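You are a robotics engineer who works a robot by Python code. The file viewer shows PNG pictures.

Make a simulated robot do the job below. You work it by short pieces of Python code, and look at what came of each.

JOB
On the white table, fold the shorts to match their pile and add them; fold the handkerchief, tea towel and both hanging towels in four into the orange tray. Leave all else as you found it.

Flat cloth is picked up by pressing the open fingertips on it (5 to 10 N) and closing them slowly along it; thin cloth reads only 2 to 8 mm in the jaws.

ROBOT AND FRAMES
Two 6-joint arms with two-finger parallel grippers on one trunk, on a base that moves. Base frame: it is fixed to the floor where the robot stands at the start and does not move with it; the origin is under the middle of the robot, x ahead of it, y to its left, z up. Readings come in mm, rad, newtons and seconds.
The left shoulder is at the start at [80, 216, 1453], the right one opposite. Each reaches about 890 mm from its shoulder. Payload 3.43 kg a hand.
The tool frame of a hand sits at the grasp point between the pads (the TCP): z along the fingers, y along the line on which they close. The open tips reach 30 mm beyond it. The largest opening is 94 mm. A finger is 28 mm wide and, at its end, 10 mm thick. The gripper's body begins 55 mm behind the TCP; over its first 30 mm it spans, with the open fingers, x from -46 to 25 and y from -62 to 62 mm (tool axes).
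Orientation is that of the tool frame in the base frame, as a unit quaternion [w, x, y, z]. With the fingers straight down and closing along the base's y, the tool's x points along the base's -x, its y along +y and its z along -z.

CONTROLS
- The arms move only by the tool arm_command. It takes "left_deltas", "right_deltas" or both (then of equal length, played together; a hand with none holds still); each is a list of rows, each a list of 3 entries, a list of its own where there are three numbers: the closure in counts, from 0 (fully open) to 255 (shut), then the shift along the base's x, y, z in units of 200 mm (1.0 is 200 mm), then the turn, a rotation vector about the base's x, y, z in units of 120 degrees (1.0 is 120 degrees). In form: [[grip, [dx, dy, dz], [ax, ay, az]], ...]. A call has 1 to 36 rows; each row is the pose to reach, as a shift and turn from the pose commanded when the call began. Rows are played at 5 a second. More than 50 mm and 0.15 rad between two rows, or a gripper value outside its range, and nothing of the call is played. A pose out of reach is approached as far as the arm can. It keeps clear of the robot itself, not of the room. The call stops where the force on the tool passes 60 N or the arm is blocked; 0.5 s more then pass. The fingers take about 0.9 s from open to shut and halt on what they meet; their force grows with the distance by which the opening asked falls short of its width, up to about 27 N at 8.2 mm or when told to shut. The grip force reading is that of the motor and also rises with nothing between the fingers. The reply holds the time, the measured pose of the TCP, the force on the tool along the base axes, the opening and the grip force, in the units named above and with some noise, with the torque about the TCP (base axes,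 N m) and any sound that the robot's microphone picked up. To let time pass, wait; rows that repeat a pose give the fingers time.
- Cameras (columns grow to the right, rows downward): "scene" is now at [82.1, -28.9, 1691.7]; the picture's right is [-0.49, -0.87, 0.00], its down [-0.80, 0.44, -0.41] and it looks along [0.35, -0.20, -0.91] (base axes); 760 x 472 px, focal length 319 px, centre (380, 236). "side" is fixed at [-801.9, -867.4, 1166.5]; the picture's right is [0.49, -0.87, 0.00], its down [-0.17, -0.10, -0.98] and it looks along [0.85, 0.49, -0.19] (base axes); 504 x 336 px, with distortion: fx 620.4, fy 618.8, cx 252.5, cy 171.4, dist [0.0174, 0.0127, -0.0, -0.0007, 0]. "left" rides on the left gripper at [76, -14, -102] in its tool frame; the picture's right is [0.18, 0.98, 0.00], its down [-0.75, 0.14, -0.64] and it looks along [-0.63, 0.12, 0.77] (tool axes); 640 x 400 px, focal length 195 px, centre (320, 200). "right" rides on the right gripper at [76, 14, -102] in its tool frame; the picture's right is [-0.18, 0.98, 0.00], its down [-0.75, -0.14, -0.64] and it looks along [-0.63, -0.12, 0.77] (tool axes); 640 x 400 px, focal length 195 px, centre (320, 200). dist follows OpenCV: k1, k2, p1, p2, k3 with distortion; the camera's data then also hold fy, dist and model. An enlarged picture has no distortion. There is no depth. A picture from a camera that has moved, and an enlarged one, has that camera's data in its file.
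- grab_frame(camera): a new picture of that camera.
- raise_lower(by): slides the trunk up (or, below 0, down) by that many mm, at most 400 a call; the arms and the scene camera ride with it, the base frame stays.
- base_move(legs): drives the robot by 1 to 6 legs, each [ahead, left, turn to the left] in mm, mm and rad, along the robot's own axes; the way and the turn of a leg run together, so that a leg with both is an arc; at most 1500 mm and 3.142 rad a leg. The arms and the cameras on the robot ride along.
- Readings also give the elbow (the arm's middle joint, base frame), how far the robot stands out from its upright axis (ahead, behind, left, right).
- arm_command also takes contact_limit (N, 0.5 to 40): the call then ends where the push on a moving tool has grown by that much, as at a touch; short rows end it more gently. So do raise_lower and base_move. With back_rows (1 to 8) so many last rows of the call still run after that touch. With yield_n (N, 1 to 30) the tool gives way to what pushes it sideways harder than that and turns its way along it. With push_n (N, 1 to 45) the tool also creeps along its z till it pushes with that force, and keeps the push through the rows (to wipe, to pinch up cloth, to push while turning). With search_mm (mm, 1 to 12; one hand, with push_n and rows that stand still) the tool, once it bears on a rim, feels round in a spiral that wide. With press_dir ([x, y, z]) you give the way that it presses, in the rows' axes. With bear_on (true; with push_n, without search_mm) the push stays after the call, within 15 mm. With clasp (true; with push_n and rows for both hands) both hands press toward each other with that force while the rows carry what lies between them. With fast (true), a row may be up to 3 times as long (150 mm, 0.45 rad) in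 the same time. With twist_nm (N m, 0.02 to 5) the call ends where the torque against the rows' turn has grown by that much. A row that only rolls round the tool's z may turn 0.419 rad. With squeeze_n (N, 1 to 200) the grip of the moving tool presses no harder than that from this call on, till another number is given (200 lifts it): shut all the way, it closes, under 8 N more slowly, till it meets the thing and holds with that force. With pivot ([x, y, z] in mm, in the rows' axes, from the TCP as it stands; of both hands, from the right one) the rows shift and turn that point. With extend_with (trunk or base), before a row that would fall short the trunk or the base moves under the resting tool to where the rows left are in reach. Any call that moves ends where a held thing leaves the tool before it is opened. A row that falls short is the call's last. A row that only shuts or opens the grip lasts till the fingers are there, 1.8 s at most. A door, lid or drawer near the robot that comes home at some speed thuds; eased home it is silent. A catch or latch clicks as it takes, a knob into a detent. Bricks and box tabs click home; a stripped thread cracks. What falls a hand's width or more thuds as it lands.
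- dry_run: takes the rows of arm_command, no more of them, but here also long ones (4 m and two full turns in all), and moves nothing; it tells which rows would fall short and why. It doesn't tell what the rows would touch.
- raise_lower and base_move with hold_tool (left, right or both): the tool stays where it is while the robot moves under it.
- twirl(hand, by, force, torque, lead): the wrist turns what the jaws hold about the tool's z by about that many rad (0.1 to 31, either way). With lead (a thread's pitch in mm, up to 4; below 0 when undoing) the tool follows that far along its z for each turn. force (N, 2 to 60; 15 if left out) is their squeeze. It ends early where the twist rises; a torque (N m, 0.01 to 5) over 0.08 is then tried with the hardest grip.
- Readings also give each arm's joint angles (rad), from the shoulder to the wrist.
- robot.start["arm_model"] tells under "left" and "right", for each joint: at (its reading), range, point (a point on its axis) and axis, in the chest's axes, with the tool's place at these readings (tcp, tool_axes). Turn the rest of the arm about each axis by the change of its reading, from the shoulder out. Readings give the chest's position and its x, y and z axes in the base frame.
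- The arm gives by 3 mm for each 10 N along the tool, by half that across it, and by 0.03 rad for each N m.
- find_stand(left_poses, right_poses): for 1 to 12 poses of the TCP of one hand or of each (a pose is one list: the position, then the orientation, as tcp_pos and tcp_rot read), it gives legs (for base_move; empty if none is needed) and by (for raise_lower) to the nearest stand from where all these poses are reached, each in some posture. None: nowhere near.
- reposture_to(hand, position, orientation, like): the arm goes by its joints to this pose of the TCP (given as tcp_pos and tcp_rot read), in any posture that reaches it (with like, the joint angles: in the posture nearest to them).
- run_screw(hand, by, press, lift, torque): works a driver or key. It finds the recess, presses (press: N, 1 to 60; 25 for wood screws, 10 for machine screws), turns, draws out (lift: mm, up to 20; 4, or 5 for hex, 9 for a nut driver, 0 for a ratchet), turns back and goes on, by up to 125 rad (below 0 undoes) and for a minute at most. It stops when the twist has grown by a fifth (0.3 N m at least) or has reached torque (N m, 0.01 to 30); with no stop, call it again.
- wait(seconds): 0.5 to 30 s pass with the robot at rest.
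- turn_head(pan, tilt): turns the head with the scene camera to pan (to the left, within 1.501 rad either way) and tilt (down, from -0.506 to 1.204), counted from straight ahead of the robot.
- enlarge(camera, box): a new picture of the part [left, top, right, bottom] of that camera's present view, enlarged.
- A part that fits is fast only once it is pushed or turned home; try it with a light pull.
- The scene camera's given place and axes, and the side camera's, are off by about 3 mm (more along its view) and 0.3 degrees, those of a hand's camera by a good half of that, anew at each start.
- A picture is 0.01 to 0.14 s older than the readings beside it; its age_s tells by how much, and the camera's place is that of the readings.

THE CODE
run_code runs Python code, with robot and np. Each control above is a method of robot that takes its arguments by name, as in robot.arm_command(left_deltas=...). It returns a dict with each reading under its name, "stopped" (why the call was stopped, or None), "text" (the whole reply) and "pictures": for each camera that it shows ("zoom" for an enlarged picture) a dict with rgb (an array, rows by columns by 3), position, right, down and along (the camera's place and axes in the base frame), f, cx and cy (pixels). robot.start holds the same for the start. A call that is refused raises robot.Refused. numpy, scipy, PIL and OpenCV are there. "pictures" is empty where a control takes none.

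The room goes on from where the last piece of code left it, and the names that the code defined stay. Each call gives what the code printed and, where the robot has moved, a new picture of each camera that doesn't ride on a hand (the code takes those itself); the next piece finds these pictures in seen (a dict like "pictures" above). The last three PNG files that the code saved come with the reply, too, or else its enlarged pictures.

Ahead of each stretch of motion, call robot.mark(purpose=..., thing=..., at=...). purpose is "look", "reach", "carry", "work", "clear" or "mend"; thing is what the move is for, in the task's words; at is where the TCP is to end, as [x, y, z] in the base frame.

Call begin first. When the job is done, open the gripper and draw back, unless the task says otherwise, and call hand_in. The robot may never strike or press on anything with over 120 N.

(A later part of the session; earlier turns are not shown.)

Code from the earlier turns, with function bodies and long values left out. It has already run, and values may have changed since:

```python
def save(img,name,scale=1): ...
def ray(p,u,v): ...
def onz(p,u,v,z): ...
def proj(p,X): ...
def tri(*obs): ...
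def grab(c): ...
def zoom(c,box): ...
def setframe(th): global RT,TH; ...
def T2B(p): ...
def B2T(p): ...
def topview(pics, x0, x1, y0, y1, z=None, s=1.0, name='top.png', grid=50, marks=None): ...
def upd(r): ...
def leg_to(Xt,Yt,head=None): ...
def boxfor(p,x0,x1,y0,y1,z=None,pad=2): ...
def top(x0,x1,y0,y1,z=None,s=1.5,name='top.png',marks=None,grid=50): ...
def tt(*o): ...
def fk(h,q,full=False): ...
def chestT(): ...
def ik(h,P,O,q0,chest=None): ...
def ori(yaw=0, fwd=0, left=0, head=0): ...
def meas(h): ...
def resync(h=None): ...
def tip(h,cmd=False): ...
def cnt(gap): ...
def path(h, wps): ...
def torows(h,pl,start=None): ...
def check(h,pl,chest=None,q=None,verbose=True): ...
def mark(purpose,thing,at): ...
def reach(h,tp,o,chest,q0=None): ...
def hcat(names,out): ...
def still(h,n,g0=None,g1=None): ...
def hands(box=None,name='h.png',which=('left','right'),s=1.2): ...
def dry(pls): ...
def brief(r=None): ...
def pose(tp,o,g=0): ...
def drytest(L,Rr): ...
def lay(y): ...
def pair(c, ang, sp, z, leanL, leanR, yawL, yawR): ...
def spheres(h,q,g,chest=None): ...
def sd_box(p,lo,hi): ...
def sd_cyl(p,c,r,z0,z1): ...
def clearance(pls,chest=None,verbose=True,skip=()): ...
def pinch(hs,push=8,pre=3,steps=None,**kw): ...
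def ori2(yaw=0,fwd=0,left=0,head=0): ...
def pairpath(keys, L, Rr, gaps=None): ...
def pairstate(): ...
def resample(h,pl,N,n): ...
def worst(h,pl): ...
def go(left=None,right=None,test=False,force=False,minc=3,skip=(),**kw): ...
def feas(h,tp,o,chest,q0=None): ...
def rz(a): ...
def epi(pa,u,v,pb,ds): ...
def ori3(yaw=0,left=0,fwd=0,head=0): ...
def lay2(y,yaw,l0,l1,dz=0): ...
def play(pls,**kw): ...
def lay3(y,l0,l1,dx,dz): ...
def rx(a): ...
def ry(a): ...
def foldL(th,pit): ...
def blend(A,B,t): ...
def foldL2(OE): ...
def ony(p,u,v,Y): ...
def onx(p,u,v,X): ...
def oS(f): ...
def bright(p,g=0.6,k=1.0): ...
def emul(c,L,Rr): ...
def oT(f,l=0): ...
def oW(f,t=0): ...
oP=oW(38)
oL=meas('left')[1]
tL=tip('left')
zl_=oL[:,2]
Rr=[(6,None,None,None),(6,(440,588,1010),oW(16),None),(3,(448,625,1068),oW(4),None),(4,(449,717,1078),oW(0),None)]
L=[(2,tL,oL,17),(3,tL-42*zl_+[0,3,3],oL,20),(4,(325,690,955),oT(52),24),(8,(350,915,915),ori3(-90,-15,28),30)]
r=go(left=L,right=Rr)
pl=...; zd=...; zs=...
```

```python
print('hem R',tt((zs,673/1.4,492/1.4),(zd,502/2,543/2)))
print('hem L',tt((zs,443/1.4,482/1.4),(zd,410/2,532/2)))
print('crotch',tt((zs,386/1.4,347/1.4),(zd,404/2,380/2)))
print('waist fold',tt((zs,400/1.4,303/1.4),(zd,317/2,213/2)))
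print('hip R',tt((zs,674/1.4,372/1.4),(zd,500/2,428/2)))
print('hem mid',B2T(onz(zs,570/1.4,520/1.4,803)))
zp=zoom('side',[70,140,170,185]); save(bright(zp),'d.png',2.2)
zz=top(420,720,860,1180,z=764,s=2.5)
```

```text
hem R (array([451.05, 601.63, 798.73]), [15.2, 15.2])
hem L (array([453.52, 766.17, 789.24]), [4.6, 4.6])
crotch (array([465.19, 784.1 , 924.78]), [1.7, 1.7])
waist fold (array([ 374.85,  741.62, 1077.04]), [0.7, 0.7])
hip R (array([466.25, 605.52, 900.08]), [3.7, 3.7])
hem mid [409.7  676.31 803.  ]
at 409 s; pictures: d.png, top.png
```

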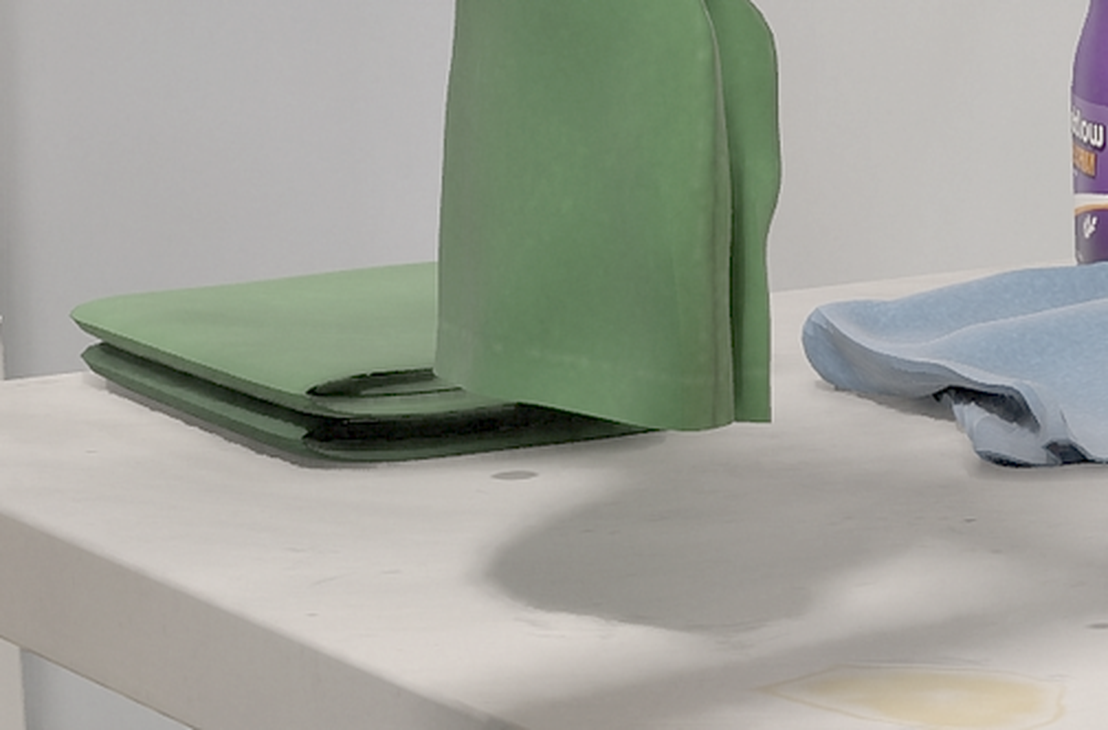

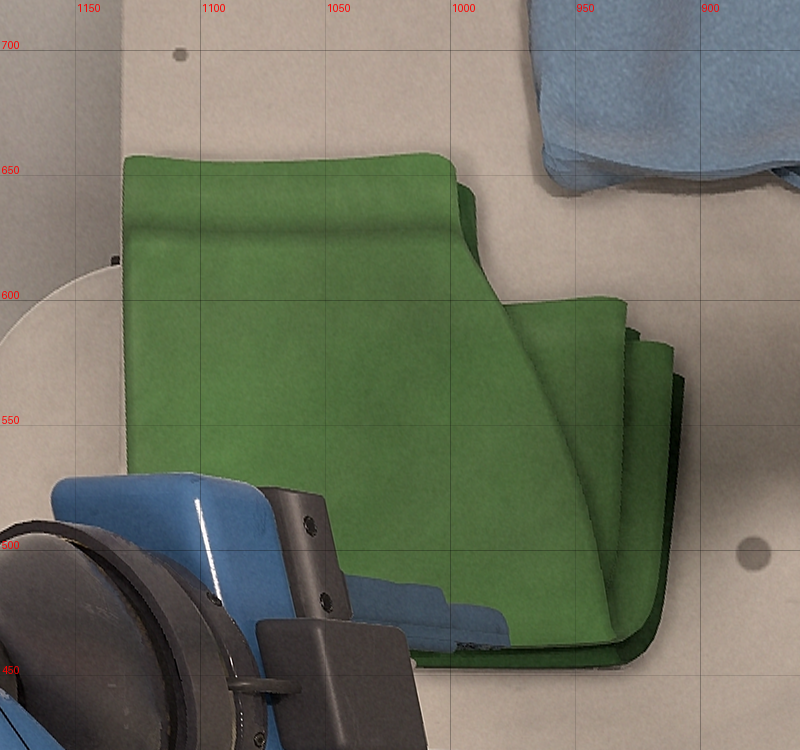

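```python
for u,v in ((180,100),(220,240),(262,210),(160,15),(255,250)):
    print([np.round(B2T(onz(pl,u/1.6,v/1.6,z))).tolist() for z in (100,200,300)])
```

```text
[[44.0, 649.0, 100.0], [71.0, 690.0, 200.0], [97.0, 732.0, 300.0]]
[[-51.0, 306.0, 100.0], [-14.0, 385.0, 200.0], [23.0, 465.0, 300.0]]
[[77.0, 385.0, 100.0], [100.0, 456.0, 200.0], [123.0, 526.0, 300.0]]
[[86.0, 778.0, 100.0], [108.0, 805.0, 200.0], [130.0, 832.0, 300.0]]
[[8.0, 254.0, 100.0], [39.0, 340.0, 200.0], [70.0, 425.0, 300.0]]
at 409 s; pictures: none, as the robot has not moved
```

```python
mark('carry','shorts',(624,1046,1078))
r=upd(robot.base_move(legs=[leg_to(50,950)])); resync(); brief(r)
zd=zoom('side',[70,40,220,190]); save(bright(zd),'d.png',2)
zs=zoom('scene',[260,120,440,300]); save(bright(zs),'s.png',1.4)
pl=grab('left'); save(bright(pl,.7),'l.png',1.6)
```

```text
t 412.2 stopped None | base [ 49.38 948.17] dh 0.002 chest z 1332.2
   left tip [ 525.58 1245.03  915.04] F [-0.28 -0.12  1.4 ] gap 31.2 gf 0.1 q [0.46, 0.0, 0.0, 2.15, 0.46, -1.8, -1.9]
   right tip [ 623.88 1047.03 1077.47] F [ 1.09 -0.51 -1.3 ] gap 8.4 gf 26.9 q [-0.16, 0.44, 0.0, 1.42, 1.52, -1.43, 1.87]
at 413 s; pictures: scene, side, d.png, s.png, l.png
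```

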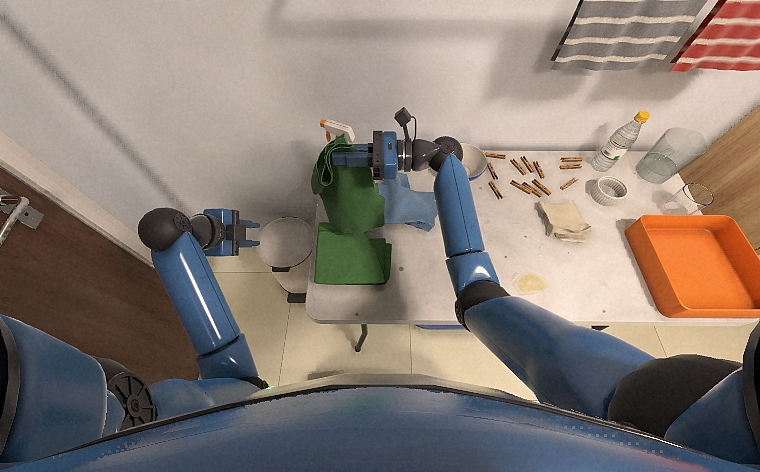

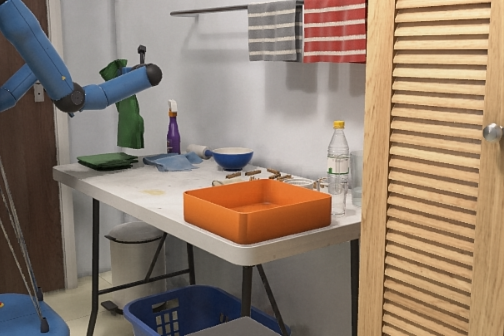

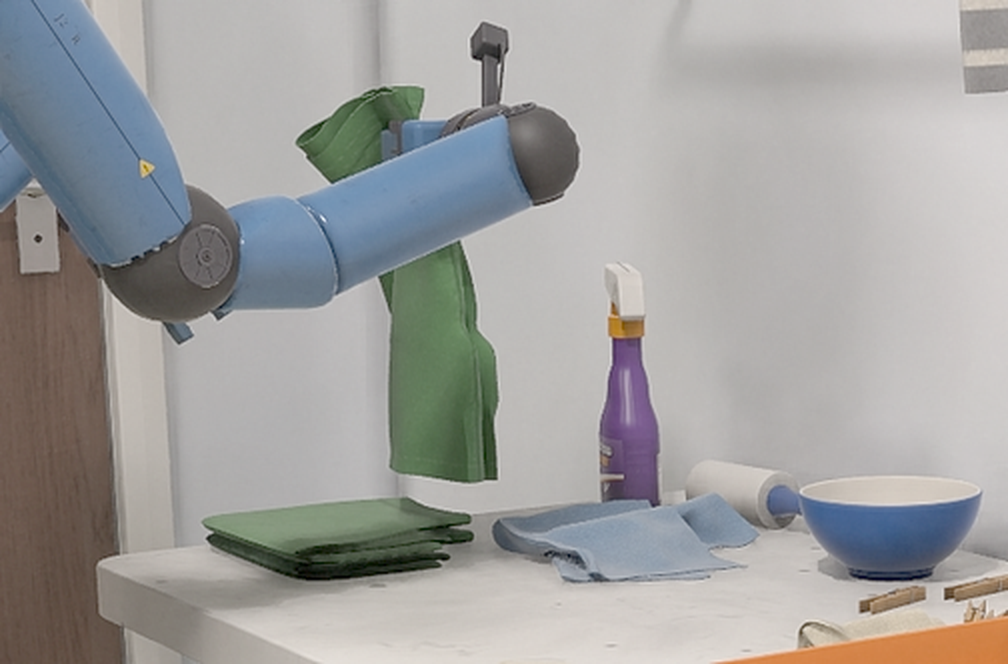

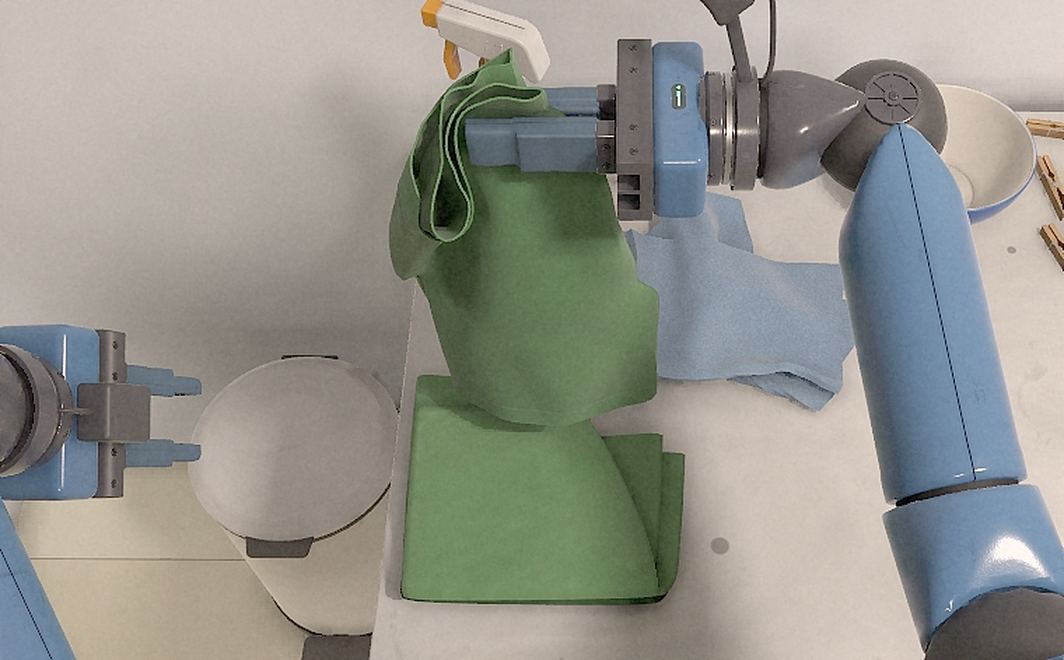

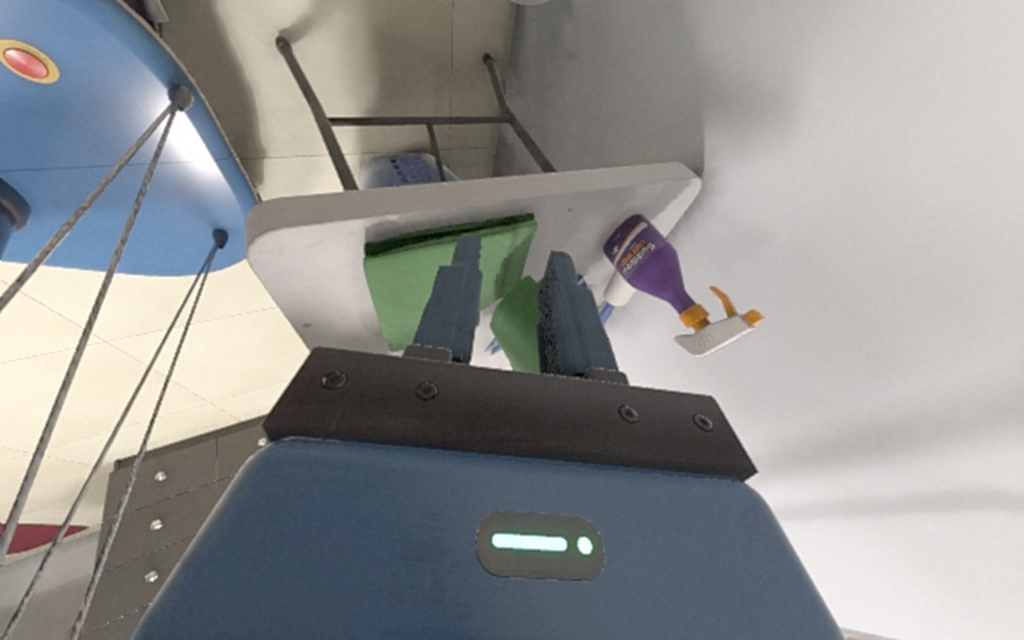

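```python
Rr=[(3,(640,1047,1050),oW(4),None),(3,(602,1047,1040),oW(12),None),(3,(556,1047,1003),oW(20),None),(3,(502,1047,952),oW(22),None),(3,(466,1047,916),oW(8),None)]
mark('work','shorts',(610,1047,803))
r=go(right=Rr)
if r:
    zd=zoom('side',[60,90,180,190]); save(bright(zd),'d.png',2)
    zl=zoom('left',[190,100,390,225]); save(bright(zl,.7),'l.png',1.6)
    zz=top(380,720,860,1180,z=768,s=2.5)
```

```text
right rows 15 step 26 mm 0.081 rad, joint step 0.08 bad [] q end [-0.23, -0.01, 0.0, 1.53, 1.58, -1.34, 1.38]
clearance (mm,row,part) {'arms': (183, 8, 3, 6)}
t 417.2 stopped None | base [ 49.33 948.04] dh 0.002 chest z 1332.2
   left tip [ 524.86 1243.77  915.84] F [ 0.64 -0.49  0.4 ] gap 31.2 gf 0.0 q [0.46, 0.0, 0.0, 2.15, 0.46, -1.8, -1.9]
   right tip [ 464.98 1045.84  916.46] F [ 1.02 -3.15 -0.3 ] gap 8.4 gf 27.0 q [-0.23, -0.01, 0.0, 1.53, 1.59, -1.34, 1.38]
at 418 s; pictures: scene, side, d.png, l.png, top.png
```

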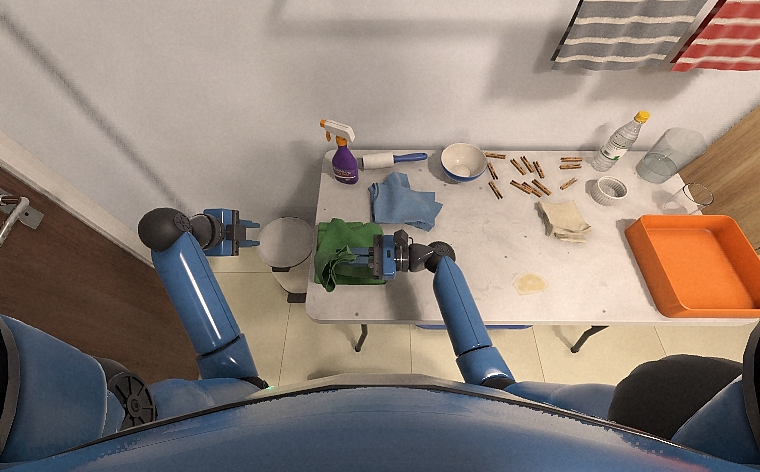

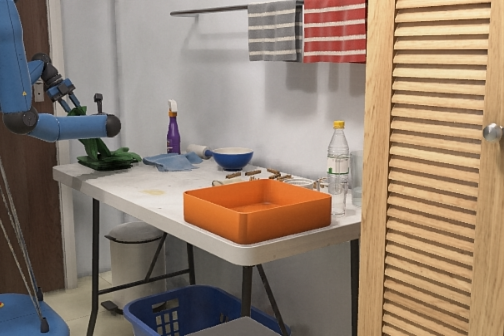

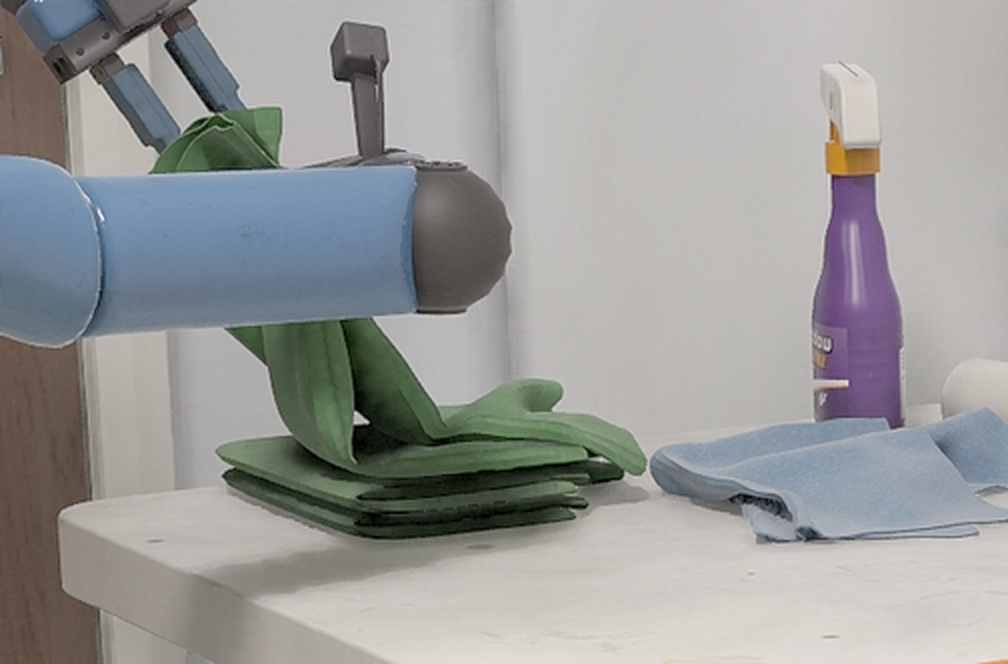

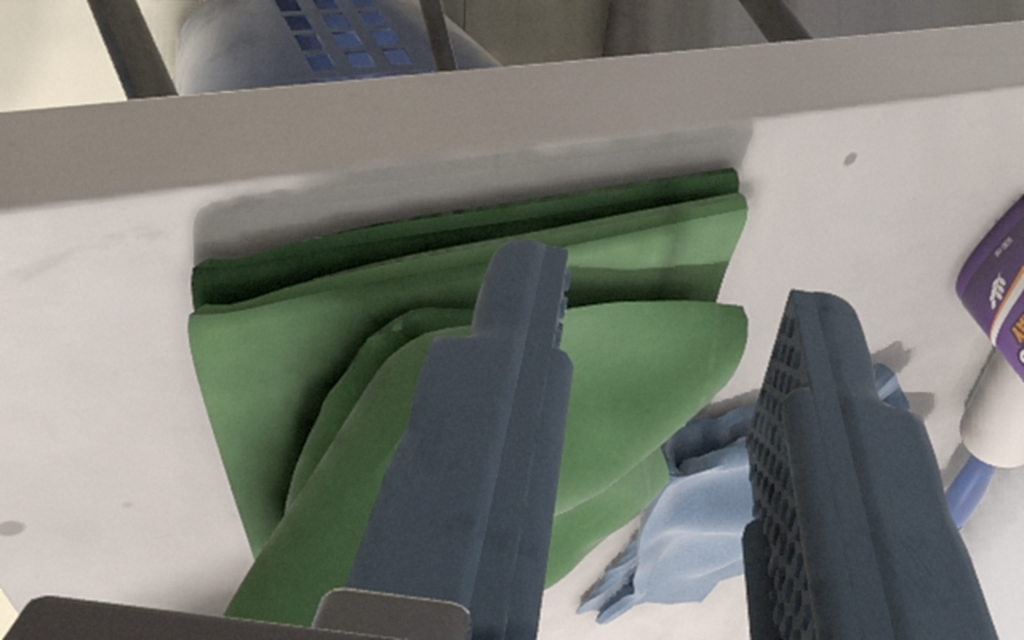

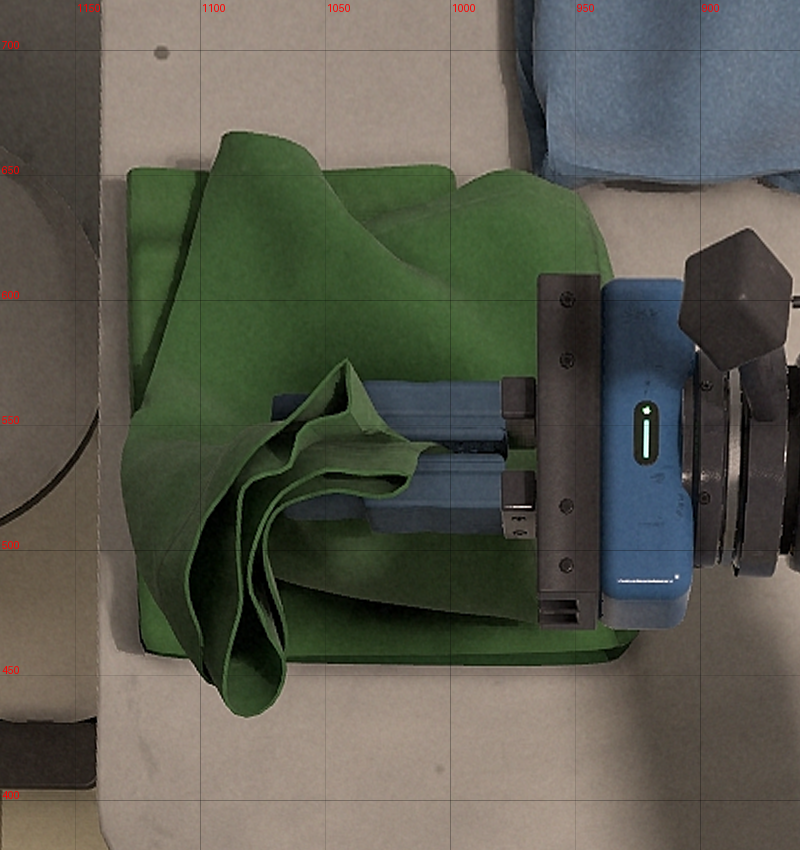

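```python
r=go(right=[(5,(412,1047,905),oW(32),None)])
if r:
    zd=zoom('side',[60,90,180,190]); save(bright(zd),'d.png',2)
    zl=zoom('left',[190,100,390,225]); save(bright(zl,.7),'l.png',1.6)
    zz=top(380,720,860,1180,z=768,s=2.5)
```

```text
right rows 5 step 11 mm 0.083 rad, joint step 0.09 bad [] q end [-0.27, -0.15, 0.0, 1.63, 1.59, -1.3, 0.93]
clearance (mm,row,part) {'arms': (189, 2, 3, 6)}
t 419.2 stopped None | base [ 49.33 948.04] dh 0.002 chest z 1332.2
   left tip [ 525.18 1243.8   915.64] F [ 0.6  -0.39  0.7 ] gap 31.2 gf 0.0 q [0.46, 0.01, 0.0, 2.15, 0.46, -1.8, -1.9]
   right tip [ 412.64 1046.97  905.24] F [ 1.23  0.42 -0.4 ] gap 8.4 gf 26.9 q [-0.27, -0.14, 0.0, 1.64, 1.59, -1.31, 0.93]
at 420 s; pictures: scene, side, d.png, l.png, top.png
```

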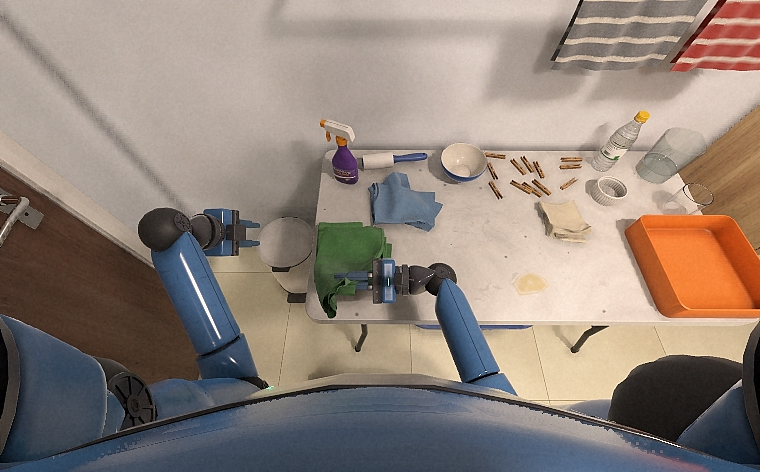

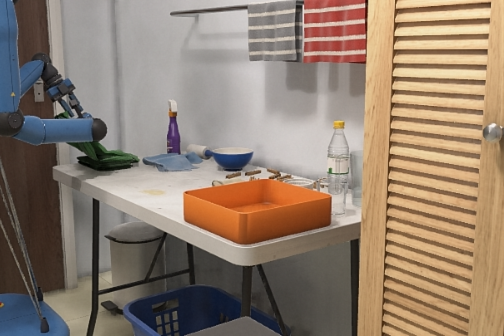

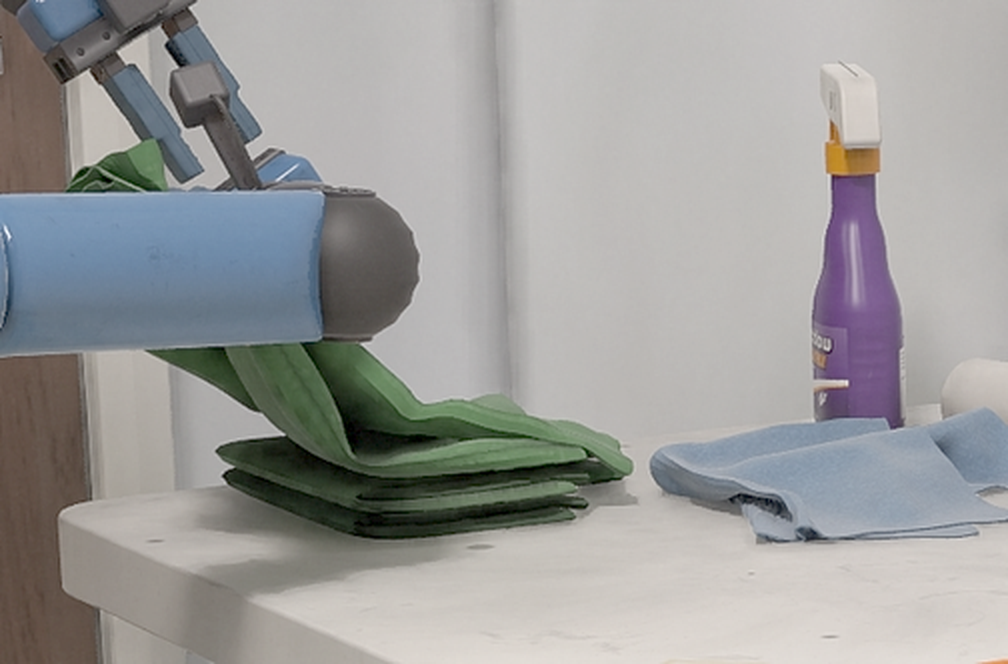

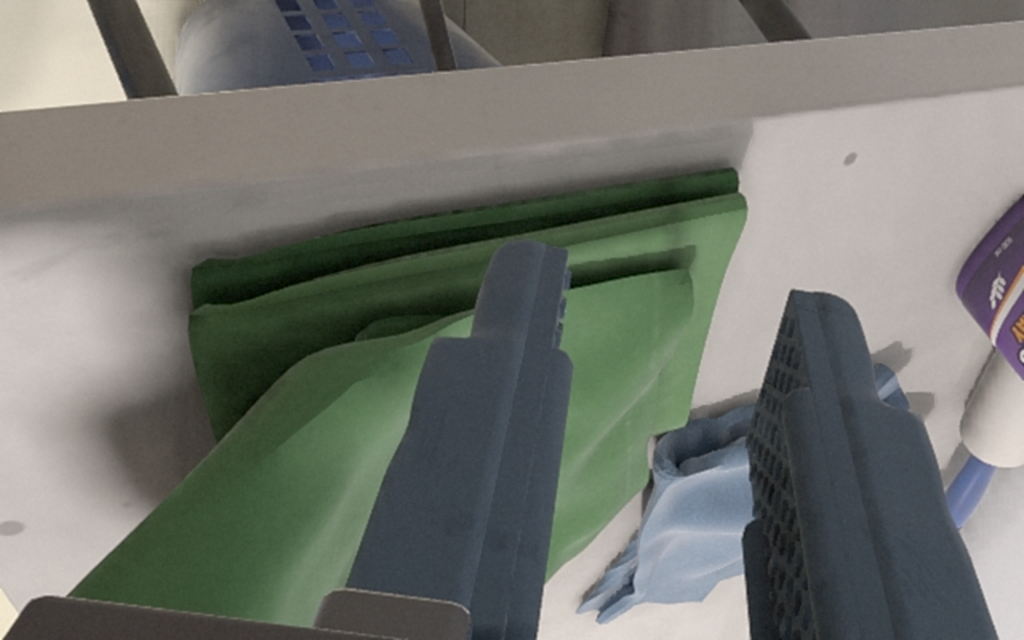

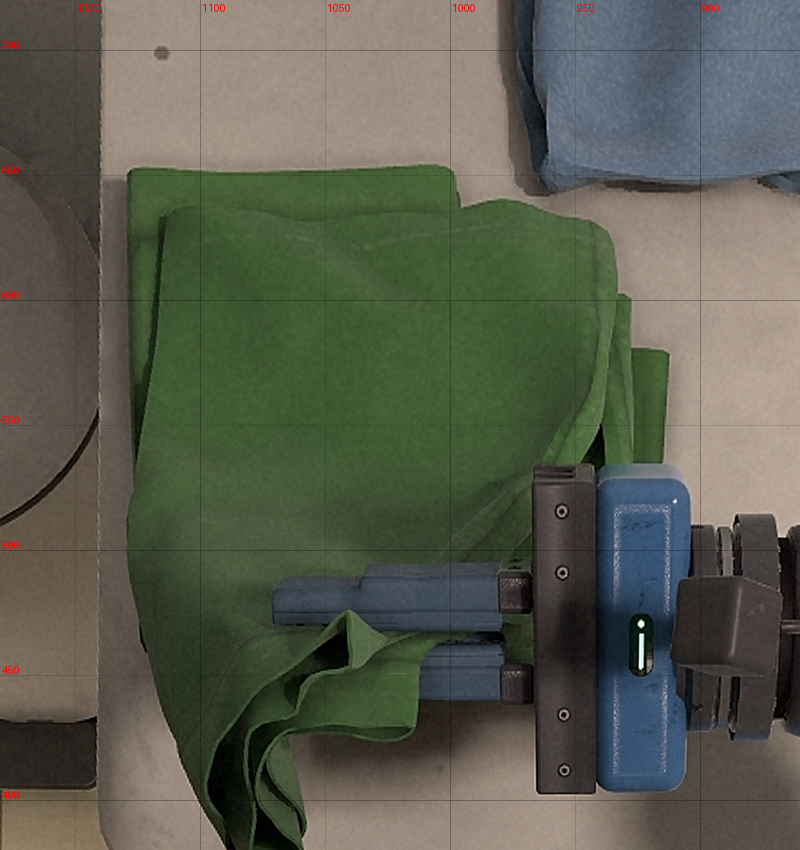

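```python
r=go(right=[(3,(388,1047,904),oW(36),None)])
if r:
    zd=zoom('side',[60,90,180,190]); save(bright(zd),'d.png',2)
    zz=top(380,720,860,1180,z=772,s=2.5)
    go(right=[(4,(452,1047,915),oW(10),None),(3,(515,1047,904),oW(-20),None),(3,(575,1047,860),oW(-55,12),None),(4,(608,1047,808),oW(-78,30),None)],test=True)
```

```text
right rows 3 step 8 mm 0.023 rad, joint step 0.03 bad [] q end [-0.3, -0.21, 0.0, 1.69, 1.6, -1.27, 0.85]
clearance (mm,row,part) {'arms': (192, 0, 3, 6)}
t 421.1 stopped None | base [ 49.33 948.04] dh 0.002 chest z 1332.2
   left tip [ 524.95 1243.81  915.74] F [ 0.34 -0.29  0.3 ] gap 31.2 gf 0.0 q [0.46, 0.01, 0.0, 2.15, 0.46, -1.8, -1.9]
   right tip [ 387.84 1046.35  903.83] F [ 0.05 -0.63 -1.5 ] gap 8.4 gf 26.5 q [-0.3, -0.21, 0.0, 1.69, 1.6, -1.27, 0.85]
right rows 21 step 18 mm 0.143 rad, joint step 0.14 bad [] q end [-0.23, 0.44, 0.0, 0.94, 1.08, -1.28, 2.88]
clearance (mm,row,part) {'arms': (185, 9, 6, 6)}
DRY: every row is in reach
at 421 s; pictures: scene, side, d.png, top.png
```

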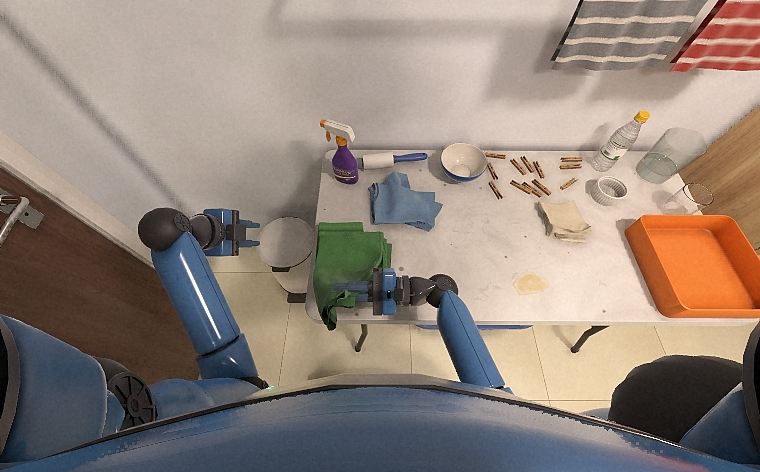

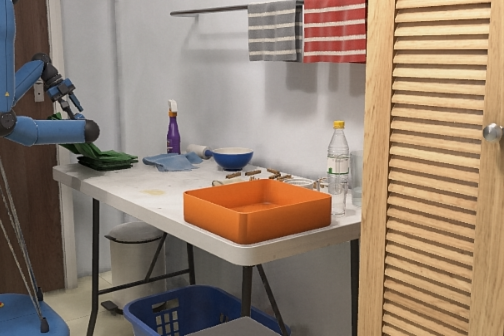

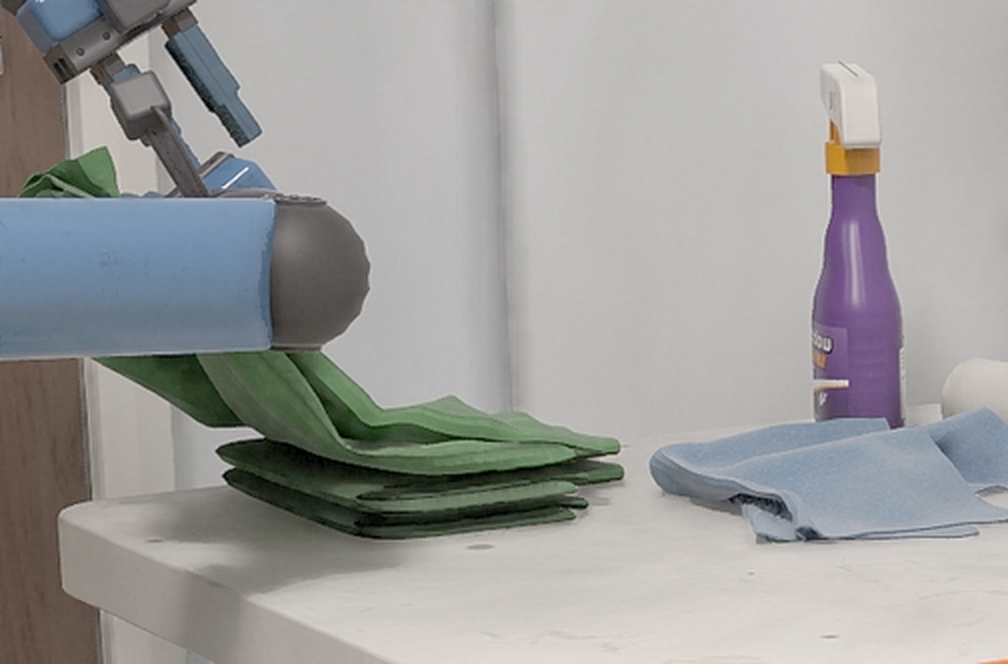

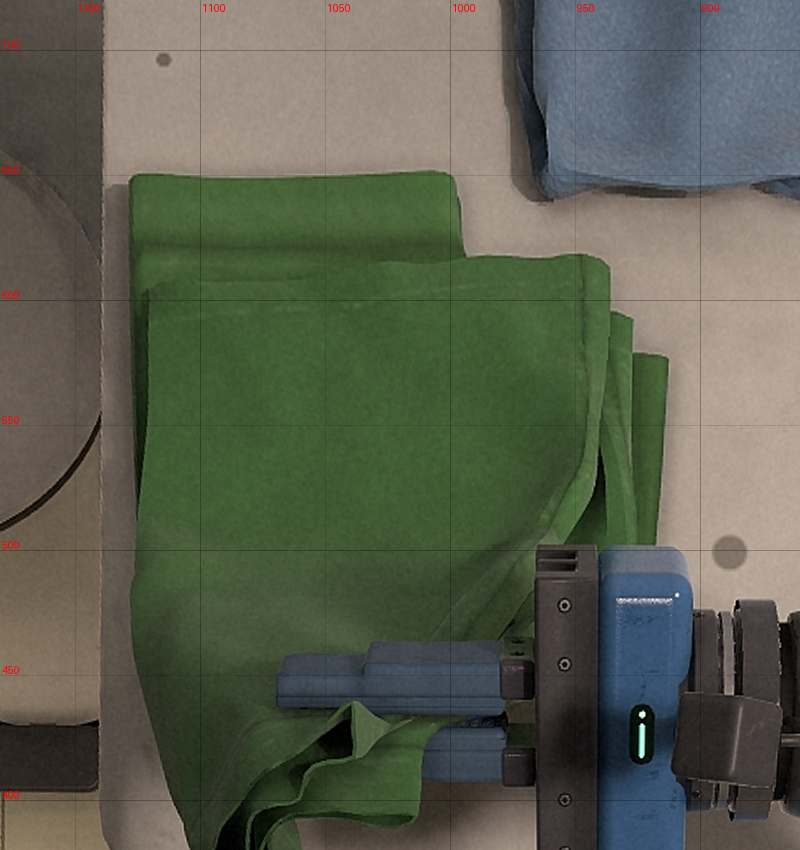

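```python
r=go(right=[(4,(452,1047,917),oW(10),None),(3,(517,1047,908),oW(-22),None),(3,(577,1047,866),oW(-58,10),None),(4,(606,1046,816),oW(-78,24),None)])
if r:
    zd=zoom('side',[60,90,180,190]); save(bright(zd),'d.png',2)
    zl=zoom('left',[190,100,390,225]); save(bright(zl,.7),'l.png',1.6)
    zz=top(400,720,860,1180,z=782,s=2.5)
```

```text
right rows 21 step 18 mm 0.145 rad, joint step 0.14 bad [] q end [-0.2, 0.44, 0.0, 0.89, 1.2, -1.29, 2.8]
clearance (mm,row,part) {'arms': (186, 9, 6, 6)}
t 426.1 stopped None | base [ 49.33 948.04] dh 0.002 chest z 1332.2
   left tip [ 525.27 1243.84  915.64] F [ 0.56 -0.3   0.  ] gap 31.2 gf 0.0 q [0.46, 0.0, 0.0, 2.15, 0.46, -1.8, -1.9]
   right tip [ 606.05 1046.17  815.79] F [-2.19 -0.72  0.2 ] gap 8.6 gf 26.9 q [-0.21, 0.44, 0.0, 0.9, 1.2, -1.29, 2.79]
at 426 s; pictures: scene, side, d.png, l.png, top.png
```

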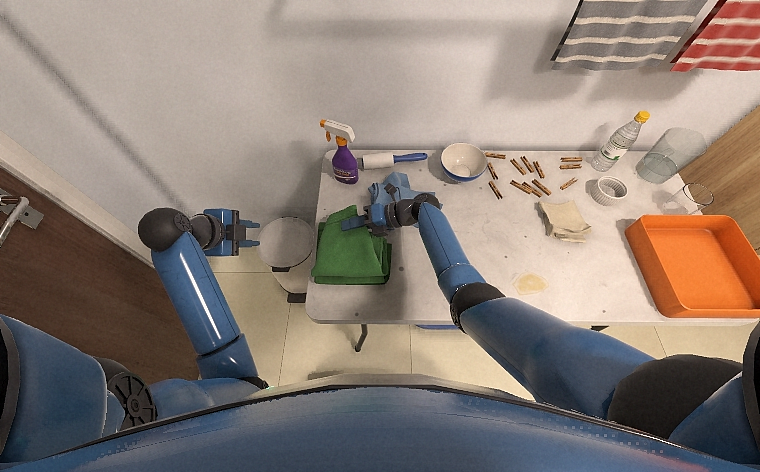

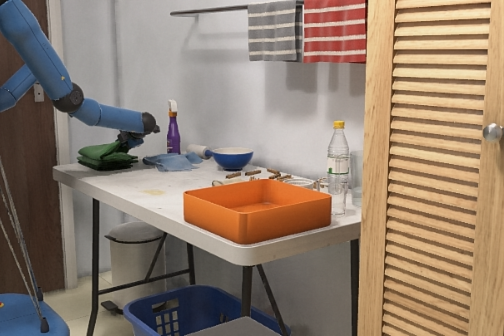

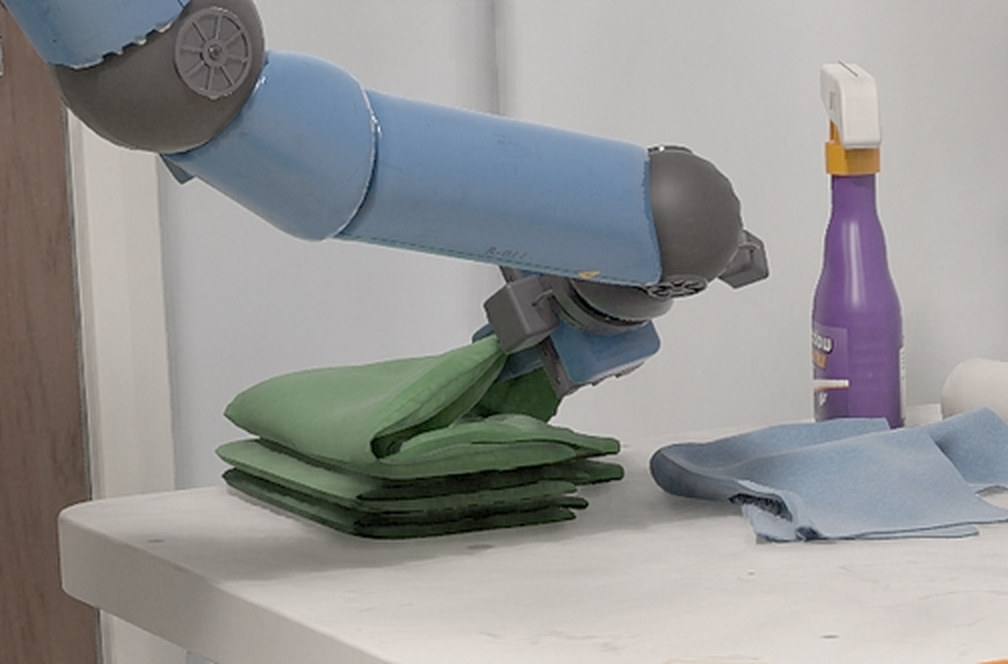

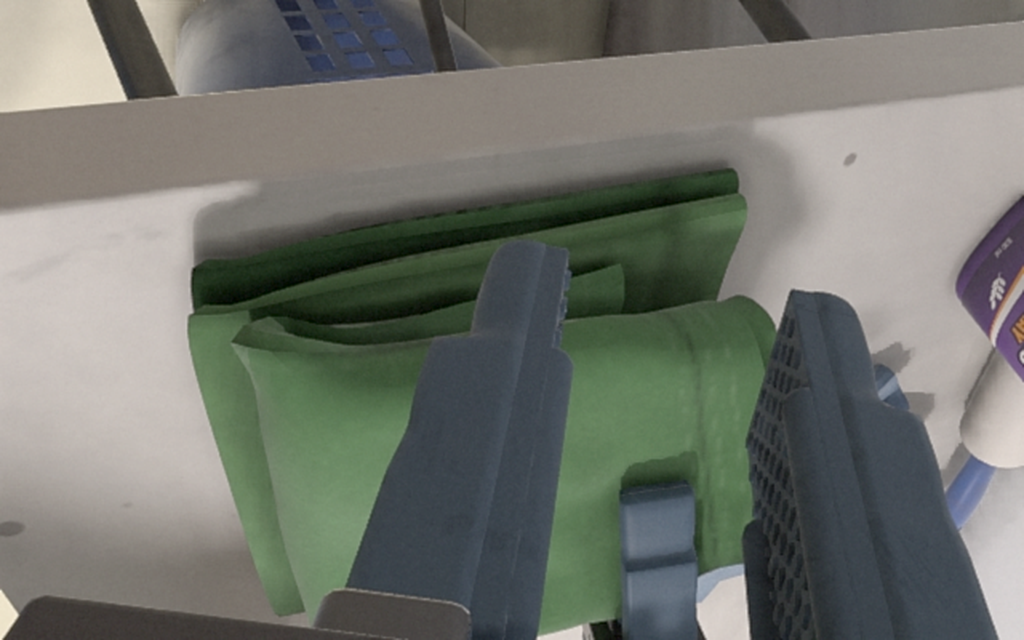

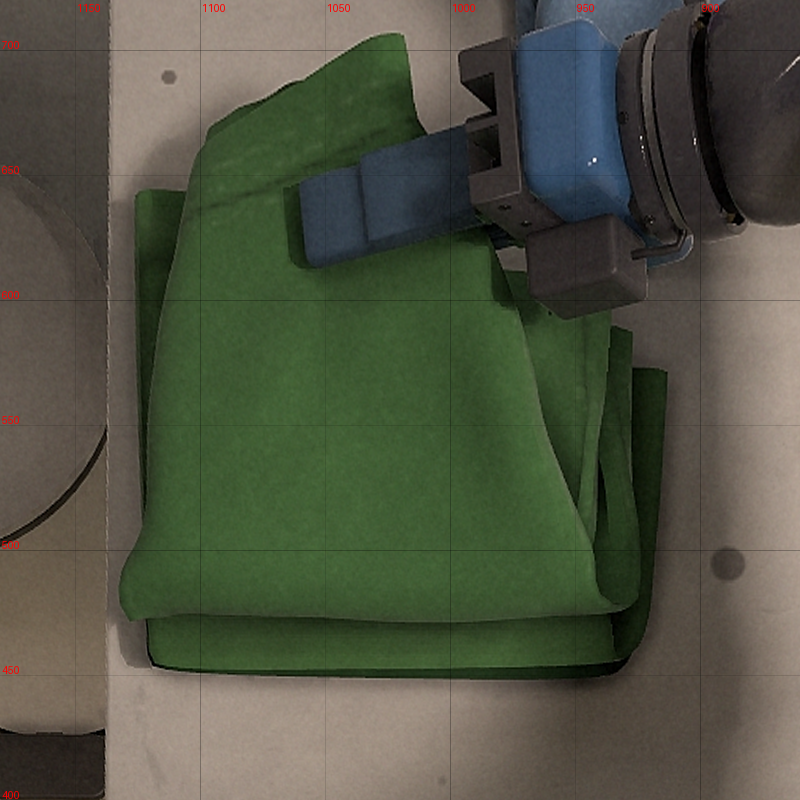

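```python
oE=oW(-80,33); t0=np.array([598,1049,803.])
mark('clear','shorts',(590,900,900))
Rr=[(3,t0,oE,None),(2,t0+[0,0,3],oE,20),(4,t0+[0,-50,18],oE,24),(3,t0+[-2,-88,34],oE,26),(4,(585,900,895),oW(-60,42),30)]
r=go(right=Rr)
if r:
    zd=zoom('side',[60,110,180,190]); save(bright(zd),'d.png',2)
    zl=zoom('left',[190,100,390,225]); save(bright(zl,.7),'l.png',1.6)
    zz=top(400,720,860,1180,z=782,s=2.5)
```

```text
right rows 16 step 25 mm 0.096 rad, joint step 0.09 bad [] q end [0.01, 0.3, 0.0, 1.56, 0.86, -1.77, 2.83]
clearance (mm,row,part) {'arms': (212, 4, 6, 6)}
t 429.8 stopped None | base [ 49.33 948.04] dh 0.002 chest z 1332.2
   left tip [ 525.14 1243.89  915.74] F [ 0.66 -0.26  0.  ] gap 31.2 gf 0.0 q [0.46, 0.0, 0.0, 2.15, 0.46, -1.8, -1.9]
   right tip [584.18 900.07 895.19] F [-0.59  1.38 -1.4 ] gap 29.3 gf 0.0 q [0.01, 0.3, 0.0, 1.56, 0.86, -1.78, 2.84]
at 430 s; pictures: scene, side, d.png, l.png, top.png
```

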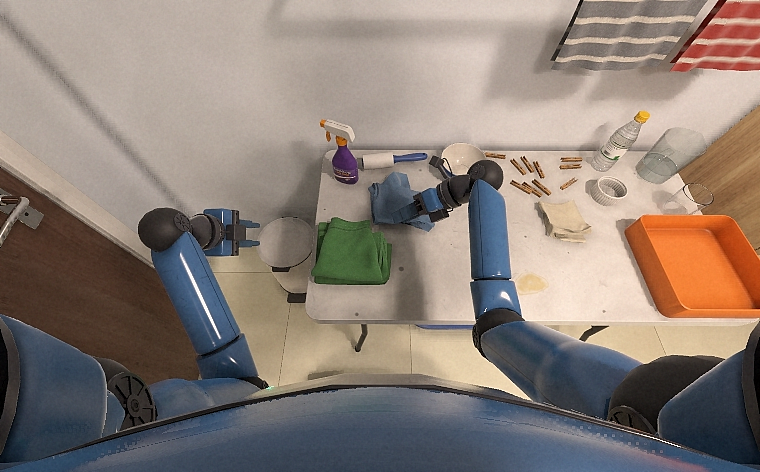

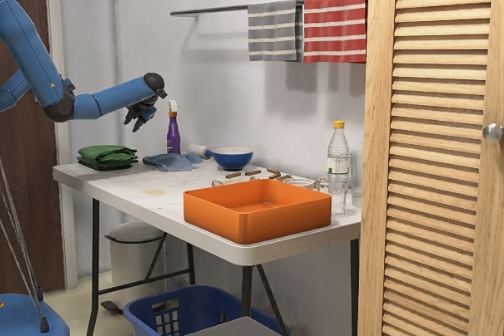

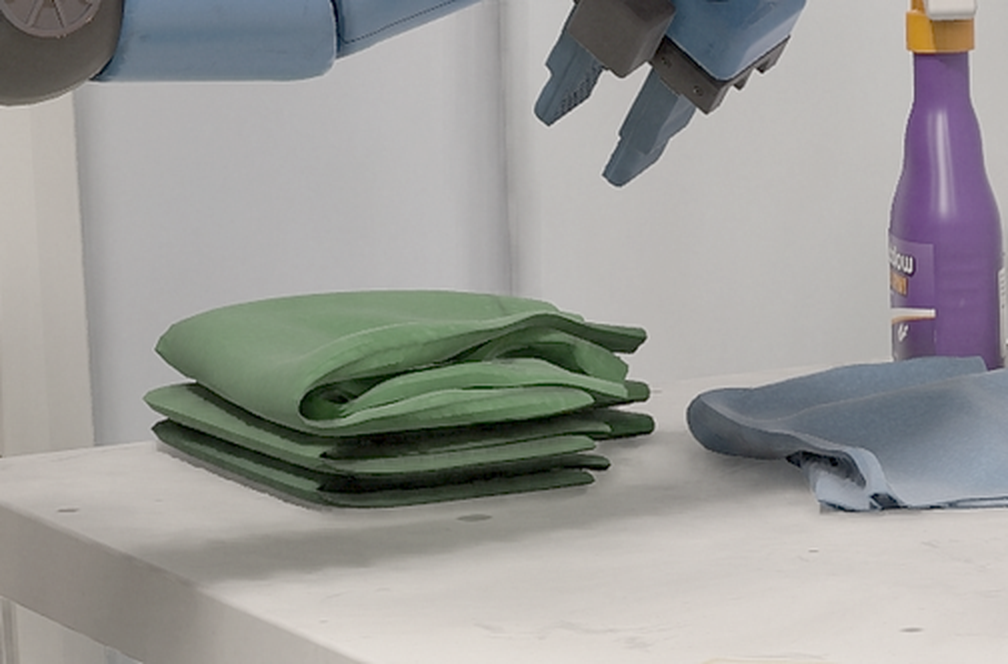

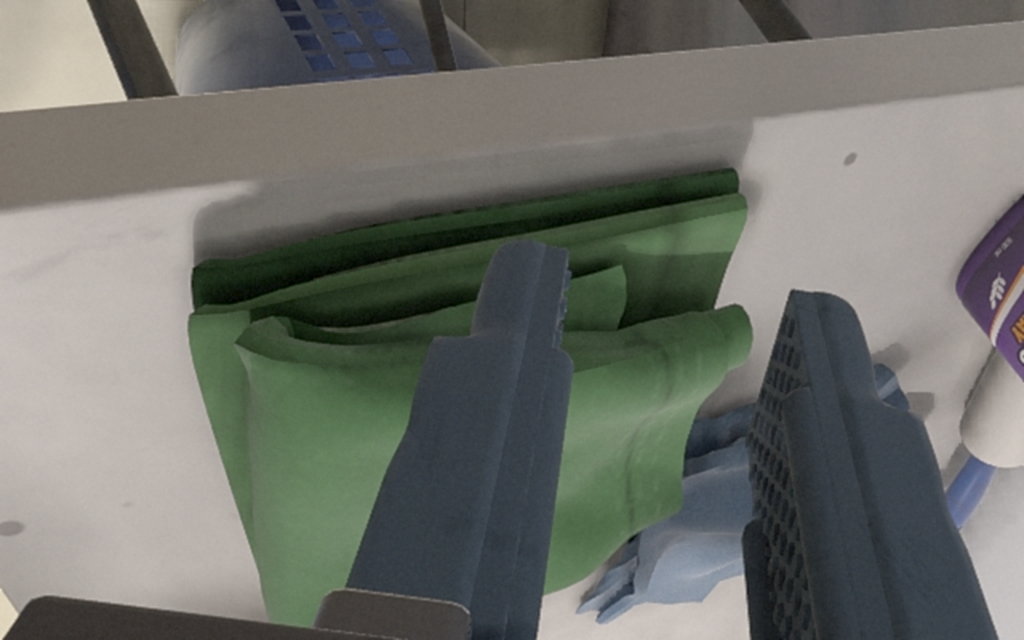

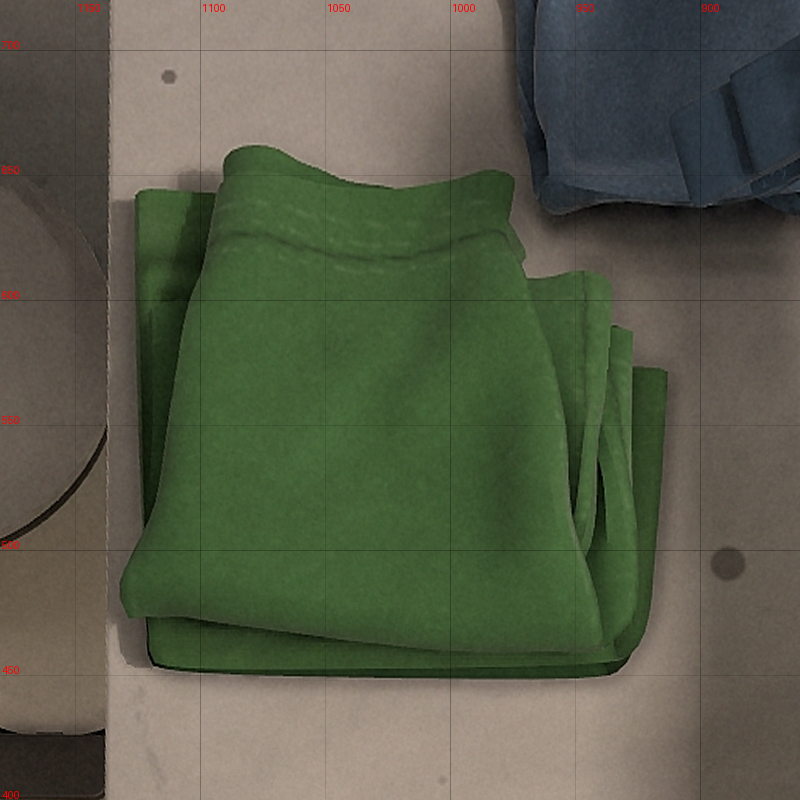

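```python
zd=zoom('side',[72,135,145,178]); save(bright(zd),'d.png',2.2)
pr=grab('right'); save(bright(pr,.7),'r.png',1.6)
zs=zoom('scene',[300,205,405,295]); save(bright(zs,.7),'s.png',1.5)
```

```text
at 430 s; pictures: d.png, r.png, s.png
```

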